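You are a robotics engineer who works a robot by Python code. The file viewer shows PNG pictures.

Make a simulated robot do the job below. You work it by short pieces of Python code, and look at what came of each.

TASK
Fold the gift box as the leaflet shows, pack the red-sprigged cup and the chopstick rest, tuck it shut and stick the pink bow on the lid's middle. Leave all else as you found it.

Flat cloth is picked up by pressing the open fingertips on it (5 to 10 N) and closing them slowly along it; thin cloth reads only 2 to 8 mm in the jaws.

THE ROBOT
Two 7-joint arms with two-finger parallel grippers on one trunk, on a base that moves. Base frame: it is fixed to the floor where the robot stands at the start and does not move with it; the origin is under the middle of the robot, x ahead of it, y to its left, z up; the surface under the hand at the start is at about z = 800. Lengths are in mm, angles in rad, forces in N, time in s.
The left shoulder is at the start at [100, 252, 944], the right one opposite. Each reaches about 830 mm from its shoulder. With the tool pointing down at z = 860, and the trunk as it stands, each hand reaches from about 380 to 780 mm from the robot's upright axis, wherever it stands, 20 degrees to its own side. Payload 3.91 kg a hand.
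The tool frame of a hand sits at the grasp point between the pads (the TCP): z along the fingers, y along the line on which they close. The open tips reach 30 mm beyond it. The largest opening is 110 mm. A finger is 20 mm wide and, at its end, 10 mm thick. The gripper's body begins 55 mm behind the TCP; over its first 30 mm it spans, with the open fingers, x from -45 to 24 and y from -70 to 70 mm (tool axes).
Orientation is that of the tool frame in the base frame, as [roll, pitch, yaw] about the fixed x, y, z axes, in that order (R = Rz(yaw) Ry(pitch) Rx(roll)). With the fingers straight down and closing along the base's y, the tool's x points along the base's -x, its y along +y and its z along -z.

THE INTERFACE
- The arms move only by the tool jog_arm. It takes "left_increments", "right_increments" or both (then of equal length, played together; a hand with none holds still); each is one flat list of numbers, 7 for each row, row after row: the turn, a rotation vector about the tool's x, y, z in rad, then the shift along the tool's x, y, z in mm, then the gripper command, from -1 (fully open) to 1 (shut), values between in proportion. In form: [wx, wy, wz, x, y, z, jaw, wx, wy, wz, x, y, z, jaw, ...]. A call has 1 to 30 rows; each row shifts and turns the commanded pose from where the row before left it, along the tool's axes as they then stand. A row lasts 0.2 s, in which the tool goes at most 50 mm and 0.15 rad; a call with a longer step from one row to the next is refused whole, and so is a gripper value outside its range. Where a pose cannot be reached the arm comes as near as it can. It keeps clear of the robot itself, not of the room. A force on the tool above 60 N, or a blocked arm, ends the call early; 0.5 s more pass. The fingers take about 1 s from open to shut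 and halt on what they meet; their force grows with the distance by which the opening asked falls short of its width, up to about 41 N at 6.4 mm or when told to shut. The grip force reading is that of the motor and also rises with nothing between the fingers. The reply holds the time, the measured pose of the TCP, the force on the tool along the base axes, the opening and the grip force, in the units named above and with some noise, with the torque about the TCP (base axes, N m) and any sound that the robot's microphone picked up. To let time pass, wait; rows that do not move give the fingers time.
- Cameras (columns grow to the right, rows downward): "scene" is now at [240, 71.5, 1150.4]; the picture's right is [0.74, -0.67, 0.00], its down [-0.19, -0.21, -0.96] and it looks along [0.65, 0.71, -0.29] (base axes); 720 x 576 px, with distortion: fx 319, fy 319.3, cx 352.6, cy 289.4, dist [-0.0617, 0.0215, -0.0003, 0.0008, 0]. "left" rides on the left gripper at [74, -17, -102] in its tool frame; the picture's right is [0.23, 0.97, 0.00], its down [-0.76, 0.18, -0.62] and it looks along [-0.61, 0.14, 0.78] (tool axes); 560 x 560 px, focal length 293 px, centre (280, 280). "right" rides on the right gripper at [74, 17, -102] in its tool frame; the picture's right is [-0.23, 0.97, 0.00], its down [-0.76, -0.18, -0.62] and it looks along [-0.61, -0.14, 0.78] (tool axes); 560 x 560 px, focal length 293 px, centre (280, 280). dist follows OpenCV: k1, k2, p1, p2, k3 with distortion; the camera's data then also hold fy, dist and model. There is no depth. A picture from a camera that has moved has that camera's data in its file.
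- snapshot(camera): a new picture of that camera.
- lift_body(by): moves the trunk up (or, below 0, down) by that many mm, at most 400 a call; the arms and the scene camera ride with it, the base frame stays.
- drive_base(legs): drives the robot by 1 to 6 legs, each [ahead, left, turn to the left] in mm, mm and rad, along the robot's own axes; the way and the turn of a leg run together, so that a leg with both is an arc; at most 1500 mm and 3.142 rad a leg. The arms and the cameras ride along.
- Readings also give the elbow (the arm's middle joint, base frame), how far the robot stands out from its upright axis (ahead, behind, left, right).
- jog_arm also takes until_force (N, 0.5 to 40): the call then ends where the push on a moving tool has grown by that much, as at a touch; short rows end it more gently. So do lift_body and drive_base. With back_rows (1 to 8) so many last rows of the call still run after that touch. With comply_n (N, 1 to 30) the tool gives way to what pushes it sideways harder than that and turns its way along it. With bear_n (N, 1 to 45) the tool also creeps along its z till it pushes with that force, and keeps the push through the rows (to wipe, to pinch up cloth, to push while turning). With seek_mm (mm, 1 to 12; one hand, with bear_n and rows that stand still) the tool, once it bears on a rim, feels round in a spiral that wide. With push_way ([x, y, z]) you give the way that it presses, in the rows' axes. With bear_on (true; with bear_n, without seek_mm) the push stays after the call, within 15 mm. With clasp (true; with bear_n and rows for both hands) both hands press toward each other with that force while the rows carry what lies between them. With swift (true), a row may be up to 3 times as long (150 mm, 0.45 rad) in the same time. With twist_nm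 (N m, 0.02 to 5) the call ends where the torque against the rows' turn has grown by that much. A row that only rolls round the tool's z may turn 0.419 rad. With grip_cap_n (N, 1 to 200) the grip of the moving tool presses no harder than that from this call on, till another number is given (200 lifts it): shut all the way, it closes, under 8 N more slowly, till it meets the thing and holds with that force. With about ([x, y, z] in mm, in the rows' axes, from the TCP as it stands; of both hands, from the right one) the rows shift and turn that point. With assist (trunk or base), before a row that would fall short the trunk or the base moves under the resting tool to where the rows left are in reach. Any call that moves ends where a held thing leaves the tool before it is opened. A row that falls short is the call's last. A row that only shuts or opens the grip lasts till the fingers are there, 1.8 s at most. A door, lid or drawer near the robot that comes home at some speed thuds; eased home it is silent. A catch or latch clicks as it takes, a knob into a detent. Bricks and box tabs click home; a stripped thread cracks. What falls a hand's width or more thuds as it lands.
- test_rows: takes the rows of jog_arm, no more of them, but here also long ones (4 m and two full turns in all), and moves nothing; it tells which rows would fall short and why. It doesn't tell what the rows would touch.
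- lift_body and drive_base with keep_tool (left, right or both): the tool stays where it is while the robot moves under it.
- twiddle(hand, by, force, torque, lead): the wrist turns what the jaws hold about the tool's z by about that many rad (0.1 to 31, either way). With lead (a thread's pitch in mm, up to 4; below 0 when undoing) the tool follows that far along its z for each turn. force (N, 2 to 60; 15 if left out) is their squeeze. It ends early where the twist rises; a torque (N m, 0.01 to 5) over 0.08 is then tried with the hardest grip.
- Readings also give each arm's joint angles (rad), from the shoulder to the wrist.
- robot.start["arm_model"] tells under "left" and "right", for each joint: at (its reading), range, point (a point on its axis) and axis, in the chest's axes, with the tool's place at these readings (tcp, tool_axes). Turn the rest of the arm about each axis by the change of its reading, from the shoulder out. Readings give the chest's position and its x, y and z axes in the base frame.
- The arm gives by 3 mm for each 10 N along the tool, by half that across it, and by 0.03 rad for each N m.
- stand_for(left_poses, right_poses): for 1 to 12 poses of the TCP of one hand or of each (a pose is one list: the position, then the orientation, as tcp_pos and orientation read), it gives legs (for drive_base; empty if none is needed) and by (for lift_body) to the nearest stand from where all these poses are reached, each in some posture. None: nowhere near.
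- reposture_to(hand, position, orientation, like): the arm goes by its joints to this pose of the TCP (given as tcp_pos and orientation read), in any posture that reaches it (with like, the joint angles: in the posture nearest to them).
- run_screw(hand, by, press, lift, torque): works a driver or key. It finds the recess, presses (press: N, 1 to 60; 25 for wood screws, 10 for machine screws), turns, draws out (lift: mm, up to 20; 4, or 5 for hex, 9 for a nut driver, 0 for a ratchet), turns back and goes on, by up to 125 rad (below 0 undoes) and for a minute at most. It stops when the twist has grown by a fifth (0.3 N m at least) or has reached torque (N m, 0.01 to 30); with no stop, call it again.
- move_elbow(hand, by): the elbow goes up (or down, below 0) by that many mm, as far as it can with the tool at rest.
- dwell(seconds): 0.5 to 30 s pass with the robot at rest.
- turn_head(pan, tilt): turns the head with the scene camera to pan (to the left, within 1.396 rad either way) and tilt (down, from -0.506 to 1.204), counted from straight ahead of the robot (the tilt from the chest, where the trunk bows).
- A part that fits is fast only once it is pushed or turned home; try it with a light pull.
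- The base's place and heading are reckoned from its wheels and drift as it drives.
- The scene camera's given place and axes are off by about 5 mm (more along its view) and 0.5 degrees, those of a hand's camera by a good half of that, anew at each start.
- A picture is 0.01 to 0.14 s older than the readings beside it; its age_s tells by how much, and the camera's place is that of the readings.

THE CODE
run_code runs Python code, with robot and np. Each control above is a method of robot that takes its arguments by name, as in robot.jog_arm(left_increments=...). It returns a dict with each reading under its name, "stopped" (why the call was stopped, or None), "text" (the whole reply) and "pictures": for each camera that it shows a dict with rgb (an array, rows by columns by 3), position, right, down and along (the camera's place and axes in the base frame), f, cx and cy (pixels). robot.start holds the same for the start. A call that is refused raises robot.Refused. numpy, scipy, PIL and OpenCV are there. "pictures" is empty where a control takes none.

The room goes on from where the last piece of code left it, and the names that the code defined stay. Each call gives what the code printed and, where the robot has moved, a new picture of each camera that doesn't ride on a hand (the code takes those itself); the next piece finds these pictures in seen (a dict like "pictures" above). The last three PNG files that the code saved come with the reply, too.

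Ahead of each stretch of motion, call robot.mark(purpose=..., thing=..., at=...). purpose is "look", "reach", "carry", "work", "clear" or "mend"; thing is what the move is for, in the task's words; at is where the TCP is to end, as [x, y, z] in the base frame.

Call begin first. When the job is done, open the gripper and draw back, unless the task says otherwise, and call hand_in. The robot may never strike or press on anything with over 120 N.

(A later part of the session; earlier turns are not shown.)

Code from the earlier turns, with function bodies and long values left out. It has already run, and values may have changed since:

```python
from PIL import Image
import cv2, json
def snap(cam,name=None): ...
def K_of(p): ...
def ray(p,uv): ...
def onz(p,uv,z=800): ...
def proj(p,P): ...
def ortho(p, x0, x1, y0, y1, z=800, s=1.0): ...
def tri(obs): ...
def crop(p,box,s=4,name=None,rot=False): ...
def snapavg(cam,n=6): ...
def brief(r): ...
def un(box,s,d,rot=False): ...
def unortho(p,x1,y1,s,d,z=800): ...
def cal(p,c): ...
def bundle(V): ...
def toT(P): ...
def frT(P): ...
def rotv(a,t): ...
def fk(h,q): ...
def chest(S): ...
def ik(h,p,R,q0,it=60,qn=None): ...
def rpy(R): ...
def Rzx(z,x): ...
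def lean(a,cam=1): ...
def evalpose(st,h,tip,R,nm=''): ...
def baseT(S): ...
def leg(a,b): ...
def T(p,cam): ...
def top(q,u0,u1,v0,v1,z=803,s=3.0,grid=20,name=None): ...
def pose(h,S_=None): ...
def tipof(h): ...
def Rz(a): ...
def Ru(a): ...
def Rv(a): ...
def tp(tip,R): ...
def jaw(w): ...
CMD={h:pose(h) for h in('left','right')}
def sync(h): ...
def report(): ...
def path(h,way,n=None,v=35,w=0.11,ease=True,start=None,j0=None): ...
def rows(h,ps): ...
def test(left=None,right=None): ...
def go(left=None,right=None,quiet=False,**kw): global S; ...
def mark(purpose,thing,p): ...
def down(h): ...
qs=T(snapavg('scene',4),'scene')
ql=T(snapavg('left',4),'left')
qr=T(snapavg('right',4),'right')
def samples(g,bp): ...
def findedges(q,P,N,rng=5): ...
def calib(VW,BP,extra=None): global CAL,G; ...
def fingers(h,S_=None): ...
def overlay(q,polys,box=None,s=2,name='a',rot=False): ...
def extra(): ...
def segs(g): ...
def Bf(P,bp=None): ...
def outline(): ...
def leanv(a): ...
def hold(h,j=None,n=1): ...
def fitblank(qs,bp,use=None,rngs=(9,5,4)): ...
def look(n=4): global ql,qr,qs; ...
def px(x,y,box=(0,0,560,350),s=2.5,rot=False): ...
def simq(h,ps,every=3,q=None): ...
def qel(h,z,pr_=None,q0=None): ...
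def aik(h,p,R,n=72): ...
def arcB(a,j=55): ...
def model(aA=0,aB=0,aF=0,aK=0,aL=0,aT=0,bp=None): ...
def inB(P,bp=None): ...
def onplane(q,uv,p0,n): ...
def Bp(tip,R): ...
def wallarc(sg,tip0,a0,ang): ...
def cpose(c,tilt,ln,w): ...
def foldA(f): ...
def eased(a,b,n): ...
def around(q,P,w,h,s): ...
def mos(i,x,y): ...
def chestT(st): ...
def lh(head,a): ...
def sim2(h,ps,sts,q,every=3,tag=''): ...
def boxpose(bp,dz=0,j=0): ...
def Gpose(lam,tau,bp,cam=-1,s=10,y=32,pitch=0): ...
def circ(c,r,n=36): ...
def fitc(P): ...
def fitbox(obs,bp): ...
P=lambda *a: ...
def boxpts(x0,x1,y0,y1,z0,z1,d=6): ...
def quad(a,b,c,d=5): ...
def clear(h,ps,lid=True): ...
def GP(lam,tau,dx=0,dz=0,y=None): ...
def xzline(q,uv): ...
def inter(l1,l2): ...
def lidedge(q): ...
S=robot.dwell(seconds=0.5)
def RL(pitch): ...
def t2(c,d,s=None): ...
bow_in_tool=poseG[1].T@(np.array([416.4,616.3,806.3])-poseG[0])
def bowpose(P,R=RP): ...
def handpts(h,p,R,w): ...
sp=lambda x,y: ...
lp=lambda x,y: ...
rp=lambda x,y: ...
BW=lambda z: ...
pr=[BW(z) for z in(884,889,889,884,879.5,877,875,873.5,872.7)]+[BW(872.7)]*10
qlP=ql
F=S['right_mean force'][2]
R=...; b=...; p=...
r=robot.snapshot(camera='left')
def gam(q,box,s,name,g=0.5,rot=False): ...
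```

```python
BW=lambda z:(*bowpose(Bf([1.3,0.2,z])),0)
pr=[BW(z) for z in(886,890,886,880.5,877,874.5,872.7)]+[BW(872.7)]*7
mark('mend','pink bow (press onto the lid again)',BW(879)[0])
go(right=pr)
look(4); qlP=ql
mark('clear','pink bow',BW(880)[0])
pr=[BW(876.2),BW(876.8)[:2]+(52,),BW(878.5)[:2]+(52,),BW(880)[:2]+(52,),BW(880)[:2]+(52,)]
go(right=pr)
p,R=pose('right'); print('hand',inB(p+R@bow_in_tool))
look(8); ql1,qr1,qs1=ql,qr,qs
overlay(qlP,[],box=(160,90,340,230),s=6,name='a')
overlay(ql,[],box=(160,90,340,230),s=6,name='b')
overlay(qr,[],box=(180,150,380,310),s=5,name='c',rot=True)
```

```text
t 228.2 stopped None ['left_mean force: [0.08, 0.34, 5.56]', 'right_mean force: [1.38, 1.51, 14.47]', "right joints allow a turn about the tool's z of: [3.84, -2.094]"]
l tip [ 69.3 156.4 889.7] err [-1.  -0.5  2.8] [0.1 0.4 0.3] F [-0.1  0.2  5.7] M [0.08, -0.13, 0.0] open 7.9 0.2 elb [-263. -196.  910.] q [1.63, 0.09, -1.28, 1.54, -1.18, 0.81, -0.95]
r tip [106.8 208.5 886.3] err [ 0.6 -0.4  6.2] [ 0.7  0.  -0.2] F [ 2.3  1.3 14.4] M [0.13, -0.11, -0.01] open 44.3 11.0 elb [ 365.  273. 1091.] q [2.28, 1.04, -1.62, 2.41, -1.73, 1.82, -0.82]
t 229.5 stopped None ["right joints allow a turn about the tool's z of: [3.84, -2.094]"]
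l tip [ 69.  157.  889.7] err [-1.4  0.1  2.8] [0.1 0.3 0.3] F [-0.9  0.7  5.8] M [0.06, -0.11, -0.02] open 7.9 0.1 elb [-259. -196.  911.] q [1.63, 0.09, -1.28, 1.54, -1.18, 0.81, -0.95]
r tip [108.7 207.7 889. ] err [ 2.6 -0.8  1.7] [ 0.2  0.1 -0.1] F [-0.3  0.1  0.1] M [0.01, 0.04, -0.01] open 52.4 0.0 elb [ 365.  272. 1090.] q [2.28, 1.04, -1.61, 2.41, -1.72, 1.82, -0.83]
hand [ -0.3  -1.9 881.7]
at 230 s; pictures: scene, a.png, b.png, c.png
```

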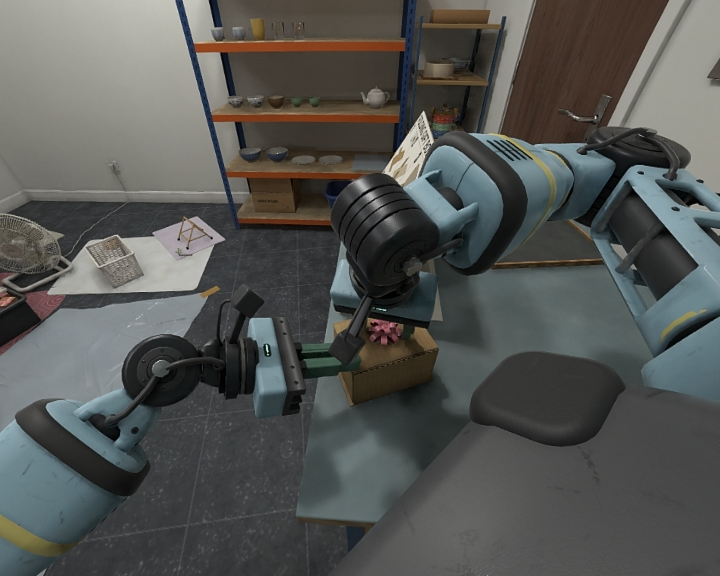

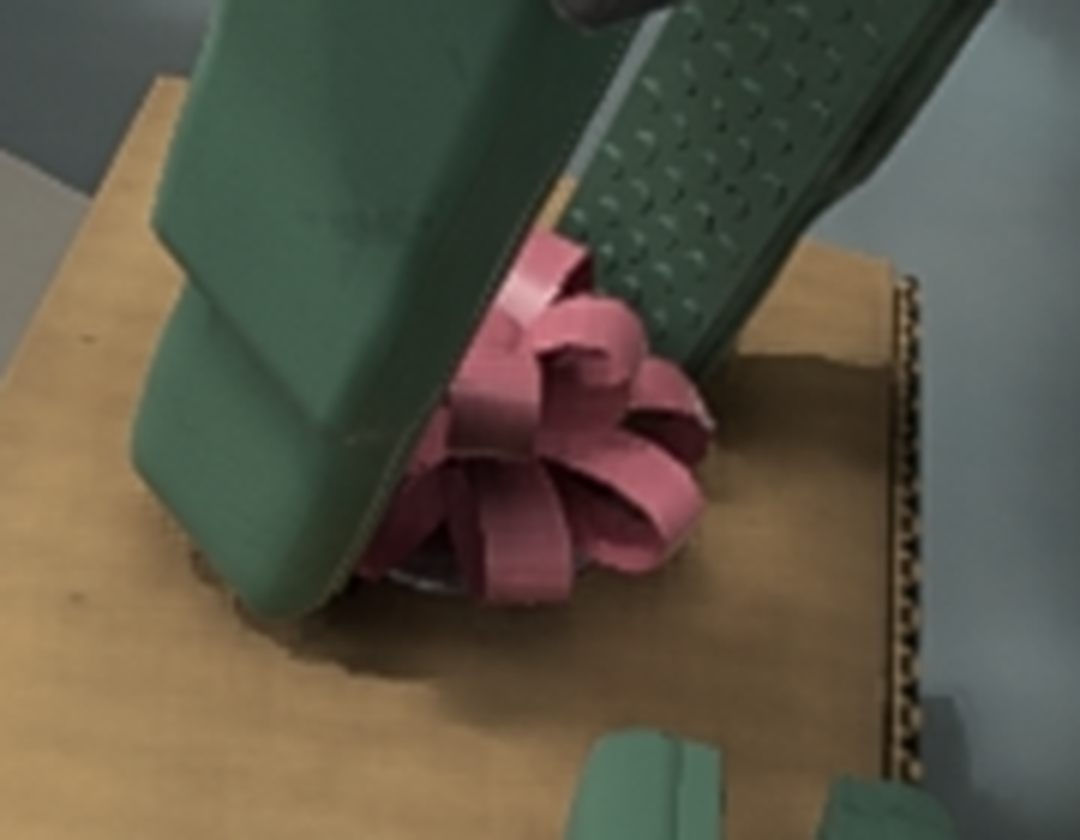

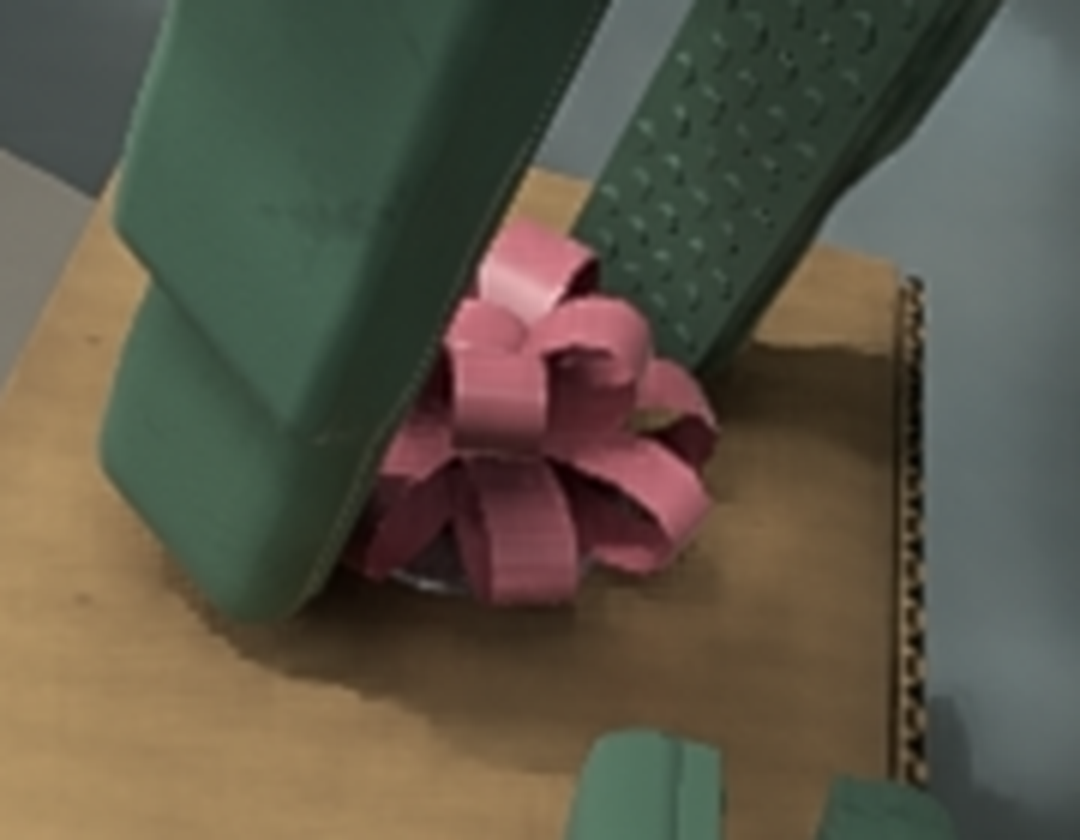

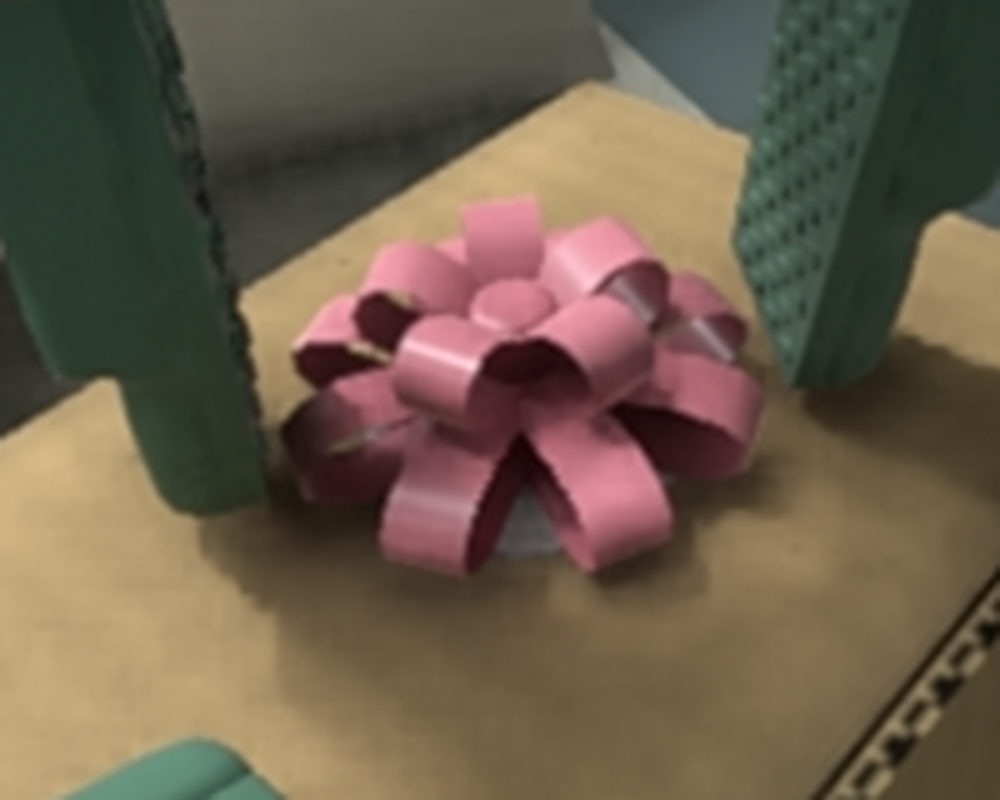

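```python
d=np.array([np.cos(np.radians(348)),np.sin(np.radians(348)),0])
p0,R0=CMD['right']
pr=[(p0+d*s,R0,52) for s in(0,1.5,3.2,4.4,5.5,6.5,6.5)]
pl=[(*Bp(p,RL(17)),7) for p in[(-31,51,893),(-31,54,899),(-30,62,904),(-29,72,908),(-28,80,910),(-28,83,911),(-28,83,911)]]
mark('work','pink bow (light nudge to check it)',pr[-1][0])
go(pl,pr)
look(8); ql2,qr2,qs2=ql,qr,qs
overlay(qr1,[],box=(120,150,440,330),s=3.5,name='a',rot=True)
overlay(qr,[],box=(120,150,440,330),s=3.5,name='b',rot=True)
def shift(qa,qb,box):
    x0,y0,x1,y1=box; A=cv2.cvtColor(qa['rgb'],cv2.COLOR_RGB2GRAY).astype(np.float32); B=cv2.cvtColor(qb['rgb'],cv2.COLOR_RGB2GRAY).astype(np.float32)
    k=4; m=20; T_=cv2.resize(A[y0:y1,x0:x1],None,fx=k,fy=k,interpolation=cv2.INTER_CUBIC); I=cv2.resize(B[y0-m:y1+m,x0-m:x1+m],None,fx=k,fy=k,interpolation=cv2.INTER_CUBIC)
    r=cv2.matchTemplate(I,T_,cv2.TM_CCOEFF_NORMED); _,v,_,l=cv2.minMaxLoc(r); return np.array(l)/k-m,round(v,2)
print('scene bow',shift(qs1,qs2,(372,322,398,346)),'box corner',shift(qs1,qs2,(425,340,446,386)),'table corner',shift(qs1,qs2,(288,505,315,530)))
print('right bow',shift(qr1,qr2,(245,195,305,270)),'lid corner',shift(qr1,qr2,(132,215,160,245)))
```

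```text
t 231.0 stopped None ["left joints allow a turn about the tool's z of: [2.094, -5.411]", "right joints allow a turn about the tool's z of: [3.84, -2.094]"]
l tip [ 37.7 146.8 910.4] err [-1.8 -0.9 -0.3] [-0.2  0.7  0.2] F [0.8 0.2 0.3] M [-0.01, 0.01, -0.02] open 7.9 0.1 elb [-281. -210.  918.] q [1.66, 0.15, -1.24, 1.58, -1.14, 0.86, -0.94]
r tip [113.2 207.1 888.6] err [ 0.7 -0.1  1.3] [ 0.2  0.2 -0.2] F [ 0.  -0.6  0.5] M [0.02, 0.04, -0.02] open 52.4 0.6 elb [ 374.  271. 1088.] q [2.28, 1.06, -1.61, 2.43, -1.71, 1.82, -0.82]
scene bow (array([2.2, 0.5]), 0.94) box corner (array([2.2, 0.5]), 0.98) table corner (array([0. , 0.2]), 0.95)
right bow (array([ 7.5, -2.2]), 0.97) lid corner (array([ 6.5, -1.5]), 0.97)
at 231 s; pictures: scene, a.png, b.png
```

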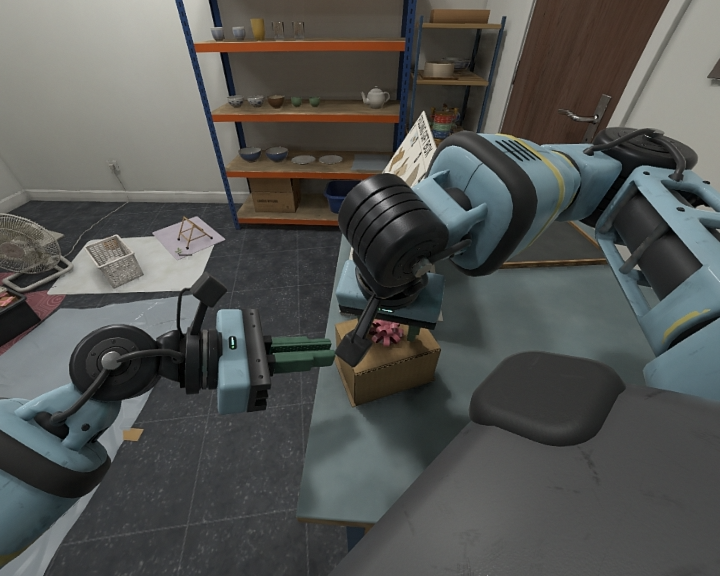

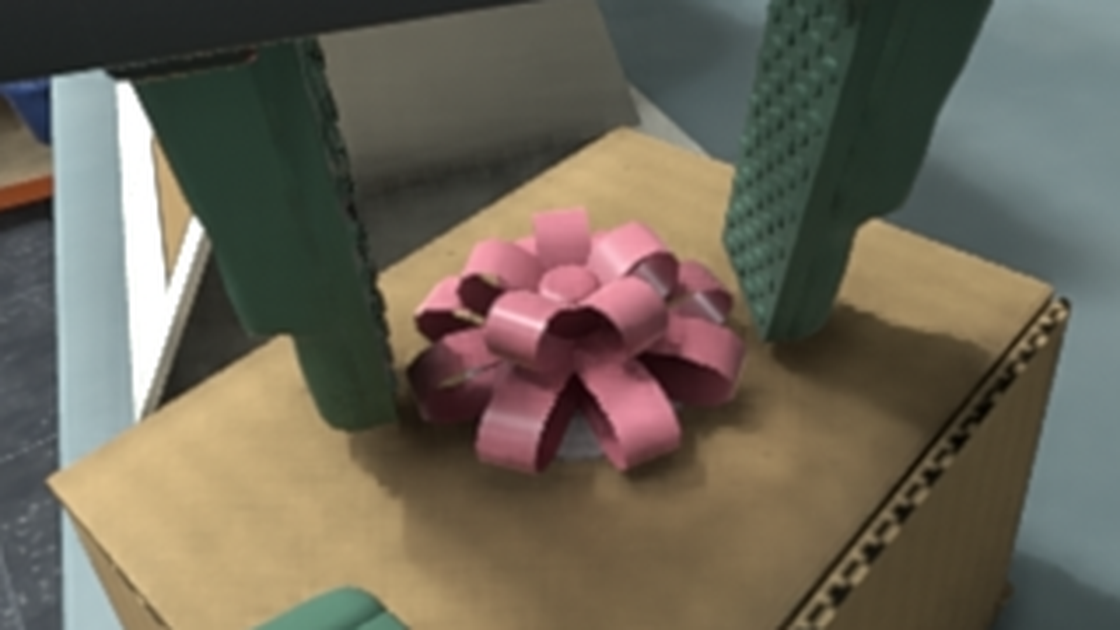

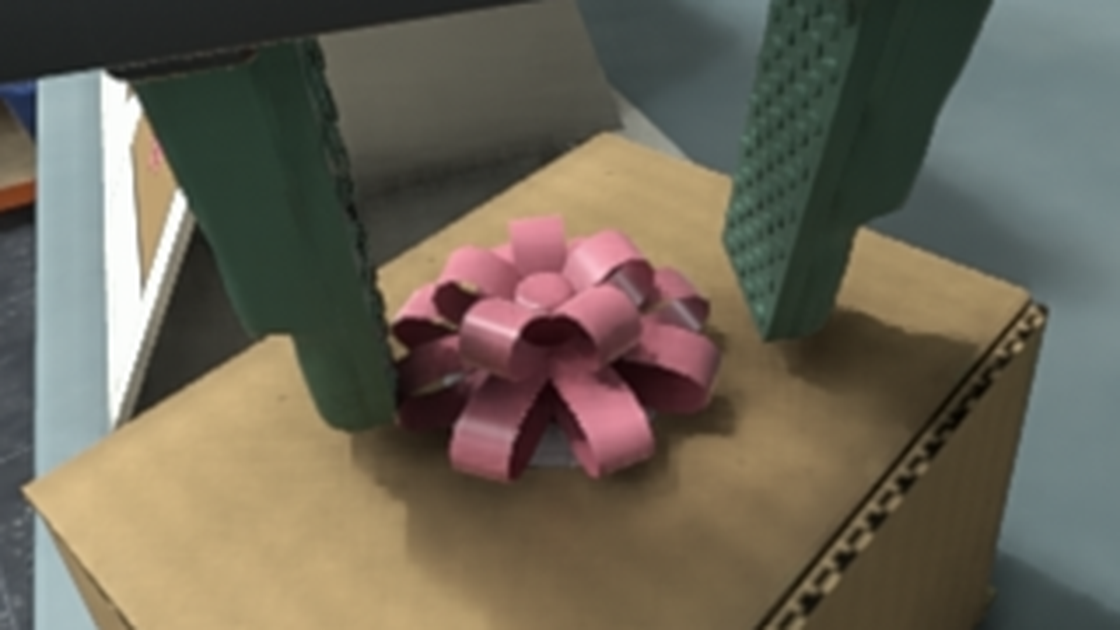

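```python
p0,R0=CMD['right']; t0=p0+30*R0[:,2]
pr=[(p0-1.5*d,R0,68),(p0-3*d+[0,0,2],R0,80)]
pr+=path('right',[(*tp(t0+[-4,-10,38],R0),80),(*tp([165,205,945],lh(256,13)),80),(*tp([265,228,952],lh(255,3)),80)],start=pr[-1][:2],j0=80,v=28)
pl=path('left',[(*Bp([-25,150,925],RL(17)),80)],n=len(pr))
clear('right',pr,lid=False); simq('right',pr,2); simq('left',pl,4)
assert test(pl,pr)
mark('clear','pink bow and gift box',pr[-1][0])
go(pl,pr)
look(10)
overlay(qs,[],box=(310,280,470,420),s=7,name='a')
overlay(ql,[],box=(60,100,460,400),s=2.7,name='b')
overlay(qr,[],s=2,name='c',rot=True)
```

```text
right leaflet [89, 89, 96, 102, 93, 79, 62, 57, 53, 52] 
  box [5, 7, 25, 44, 53, 64, 66, 69, 76, 86] 
  table 83
0 [2.28, 1.06, -1.61, 2.42, -1.71, 1.82, -0.83] 0.0 E [ 371.  273. 1089.] W [  95.  134. 1094.]
2 [2.32, 1.04, -1.58, 2.41, -1.65, 1.85, -0.82] 0.0 E [ 366.  273. 1099.] W [  93.  129. 1114.]
4 [2.38, 1.16, -1.51, 2.43, -1.51, 1.87, -0.88] 0.0 E [ 405.  263. 1105.] W [ 124.  141. 1147.]
6 [2.41, 1.42, -1.45, 2.44, -1.39, 1.87, -1.1] 0.0 E [ 485.  228. 1088.] W [ 190.  177. 1164.]
8 [2.43, 1.62, -1.43, 2.4, -1.34, 1.89, -1.3] 0.0 E [ 535.  190. 1072.] W [ 243.  206. 1170.]
9 [2.43, 1.68, -1.43, 2.38, -1.32, 1.9, -1.37] 0.0 E [ 549.  176. 1066.] W [ 262.  217. 1172.]
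0 [1.65, 0.16, -1.23, 1.57, -1.13, 0.87, -0.95] 0.0 E [-281. -210.  918.] W [-160.   68.  976.]
4 [1.65, 0.21, -1.19, 1.59, -1.09, 0.91, -0.98] 0.0 E [-294. -225.  921.] W [-187.   58.  982.]
8 [1.66, 0.27, -1.16, 1.6, -1.06, 0.96, -1.0] 0.0 E [-305. -239.  923.] W [-214.   49.  988.]
9 [1.66, 0.28, -1.15, 1.6, -1.05, 0.97, -1.01] 0.0 E [-307. -241.  924.] W [-219.   47.  989.]
test: every row is in reach
t 233.5 stopped None ["left joints allow a turn about the tool's z of: [2.094, -5.411]", "right joints allow a turn about the tool's z of: [4.363, -1.571]"]
l tip [-23.7 125.6 924.8] err [ 0.2 -0.1  0.1] [-0.1  0.8  0.3] F [-0.3  0.4  0.7] M [-0.03, -0.02, -0.02] open 79.8 0.1 elb [-306. -240.  924.] q [1.66, 0.28, -1.16, 1.61, -1.07, 0.96, -0.99]
r tip [266.  225.9 951.8] err [ 1.2 -2.2 -0.2] [ 0.2  0.3 -0.2] F [ 0.4 -0.2  0.3] M [-0.04, 0.02, -0.01] open 80.5 0.0 elb [ 553.  175. 1066.] q [2.43, 1.68, -1.42, 2.39, -1.32, 1.9, -1.36]
at 233 s; pictures: scene, a.png, b.png, c.png
```

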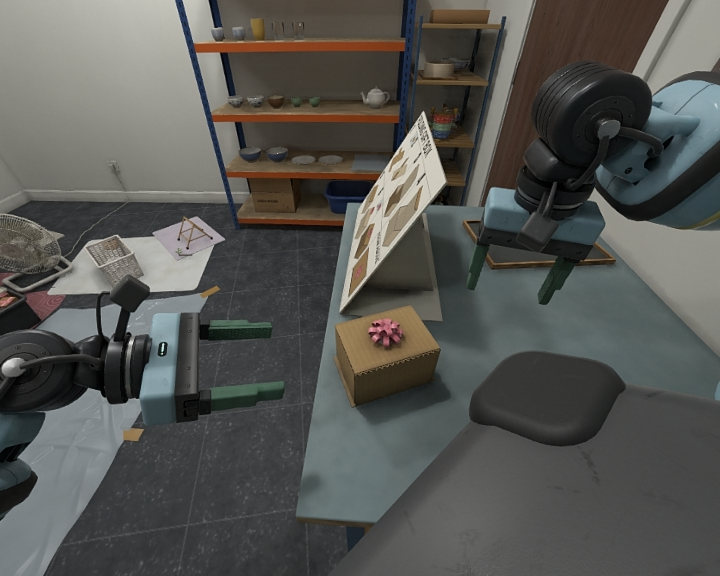

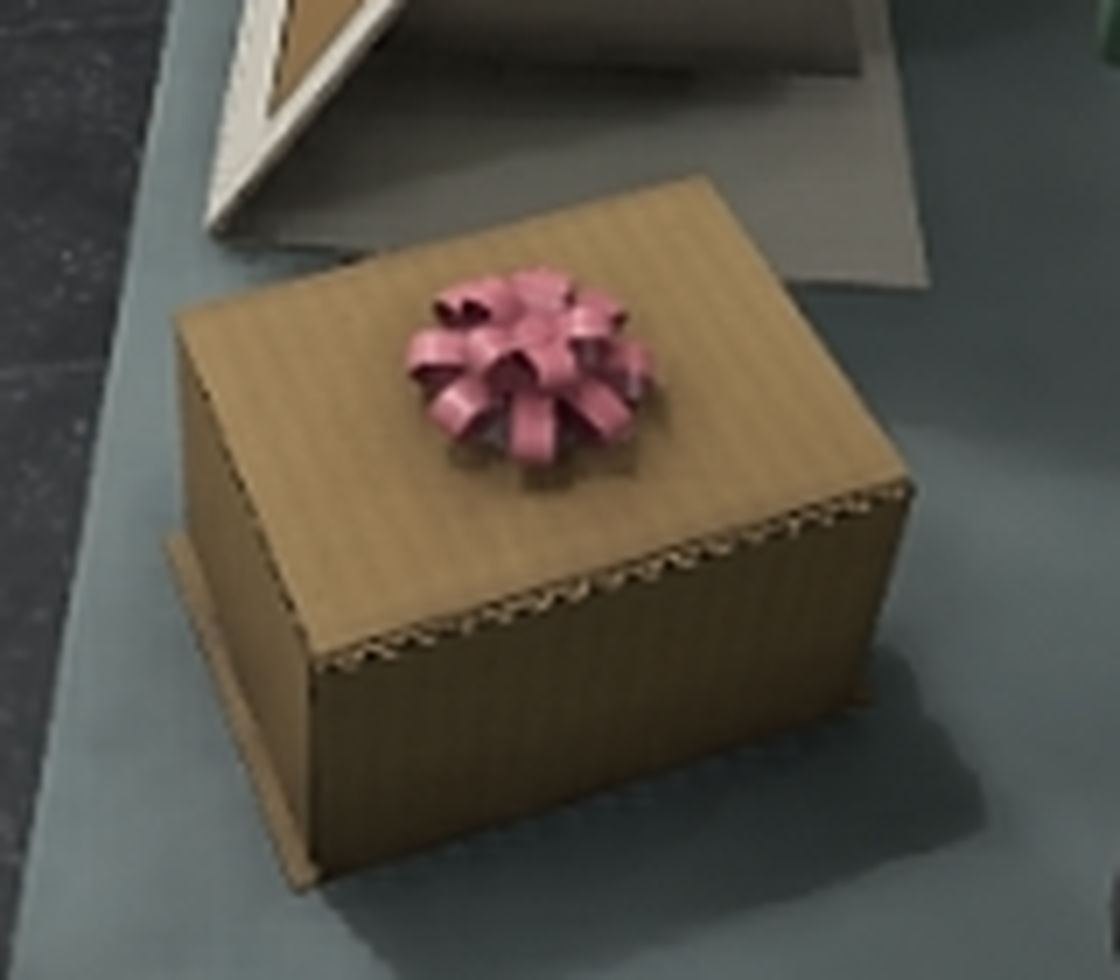

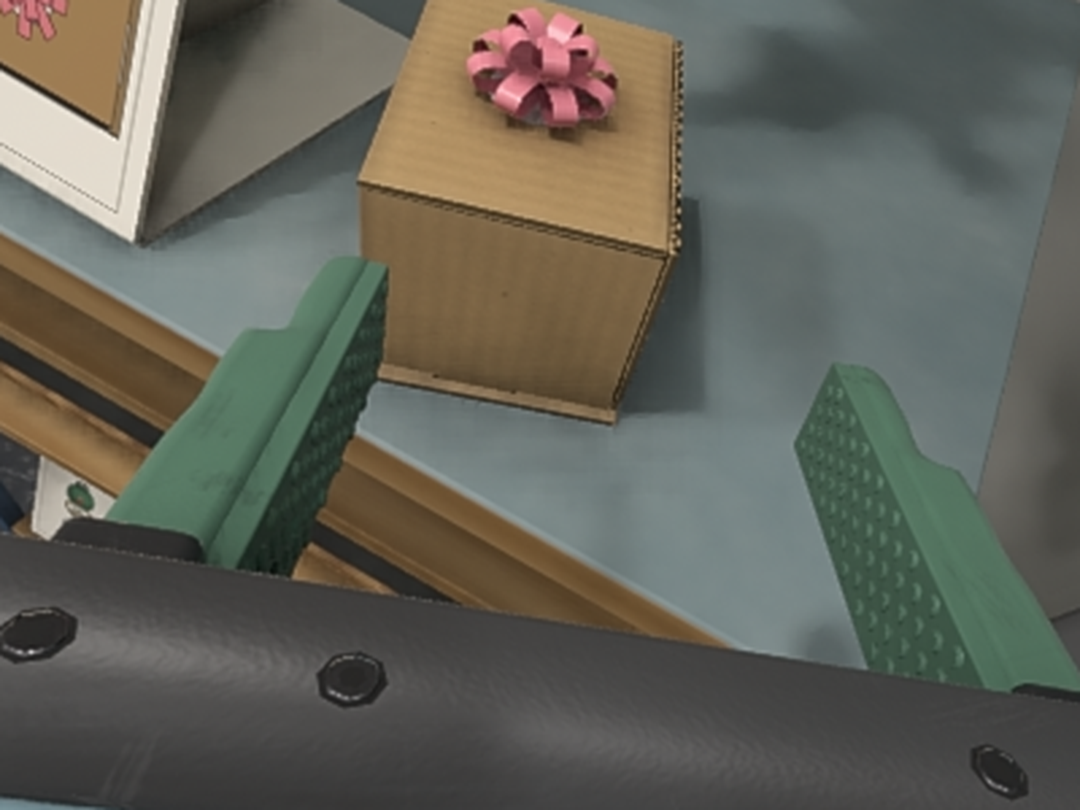

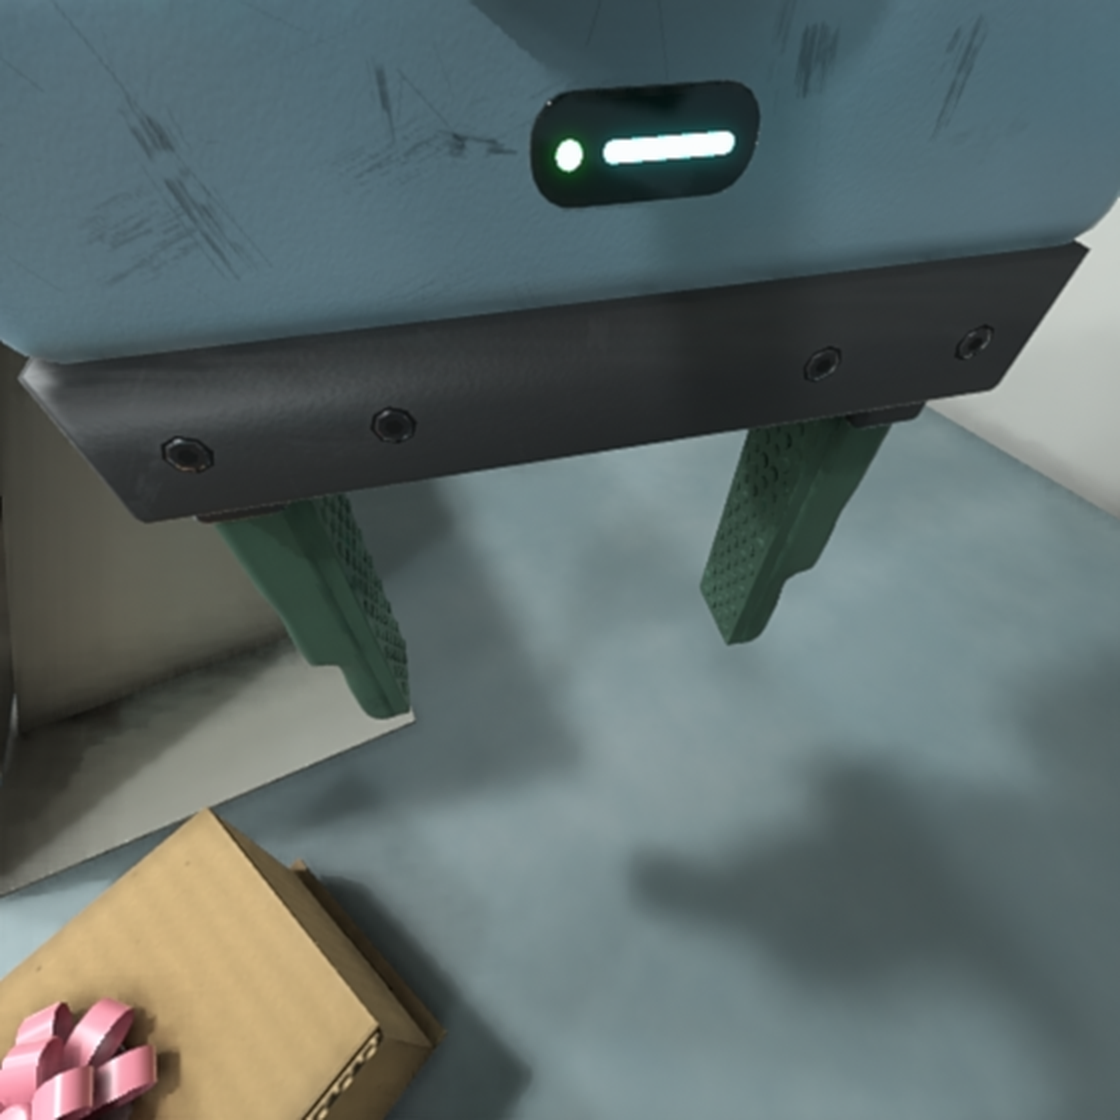

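```python
bS=(310,280,470,420);bL=(60,100,460,400)
sp=lambda x,y:(qs,px(x,y,bS,7)); lp=lambda x,y:(ql,px(x,y,bL,2.7)); rp=lambda x,y:(qr,px(x,y,(0,0,560,560),2,True))
C={}
for nm,o in dict(bl=[sp(176,317),lp(360,181)],fl=[sp(314,655),lp(668,251)],fr=[sp(909,474),lp(674,35),rp(378,1027)],br=[sp(703,174),rp(208,808)],knob=[sp(537,327),lp(548,46),rp(27,1054)]).items():
    X,r=tri(o if nm!='knob' else o[:2]); C[nm]=inB(X); print(nm,C[nm],np.round(r,1))
mid=sum(C[k] for k in('bl','fl','fr','br'))/4; print('lid middle',mid,'bow offset',C['knob']-mid)
gam(ql,(180,90,330,270),6,'a',g=0.8)
```

```text
bl [ 43.8  60.2 878.7] [1.5 1.5]
fl [-46.9  60.  879.4] [1. 1.]
fr [-45.5 -65.7 879.5] [0.9 1.  0.1]
br [ 45.9 -65.1 878.4] [0.2 0.2]
knob [  0.2  -3.3 896.7] [0.4 0.4]
lid middle [ -0.7  -2.6 879. ] bow offset [ 0.9 -0.6 17.8]
at 233 s; pictures: a.png
```

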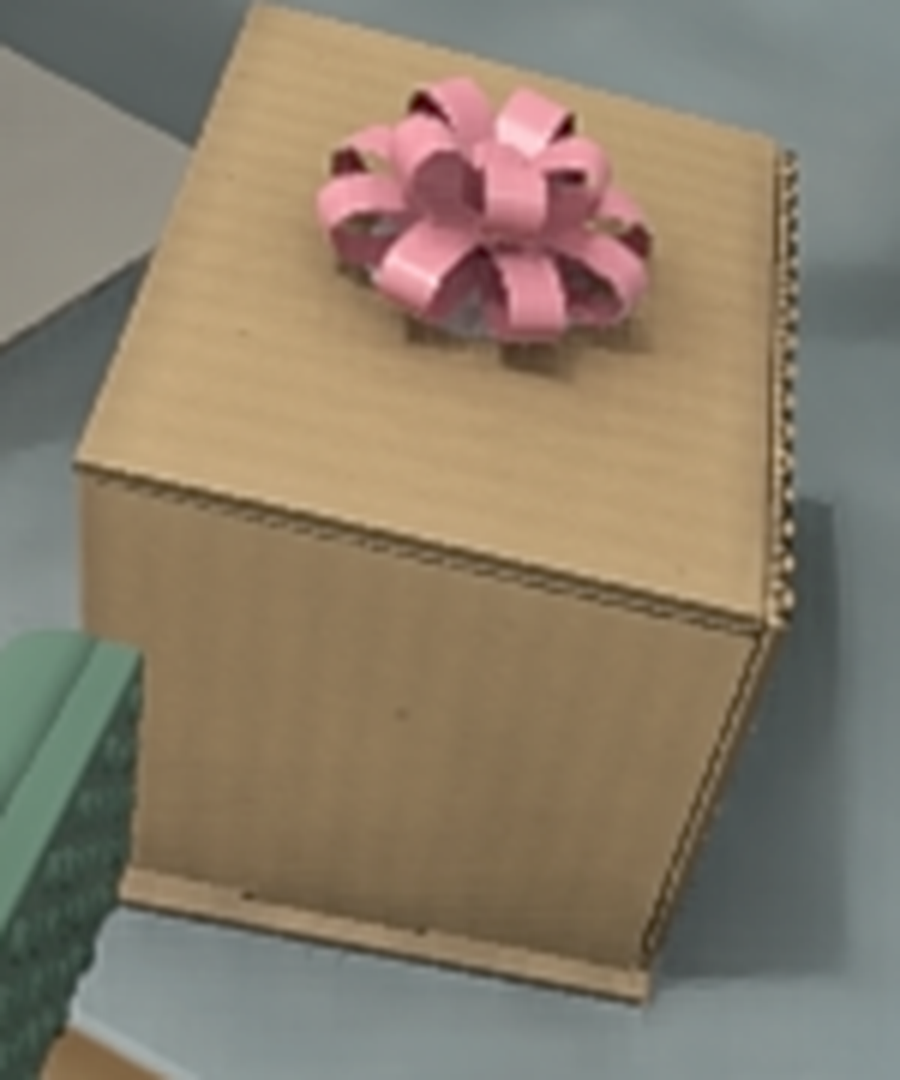

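Request:
hand_in()

```text
Handed in.
```

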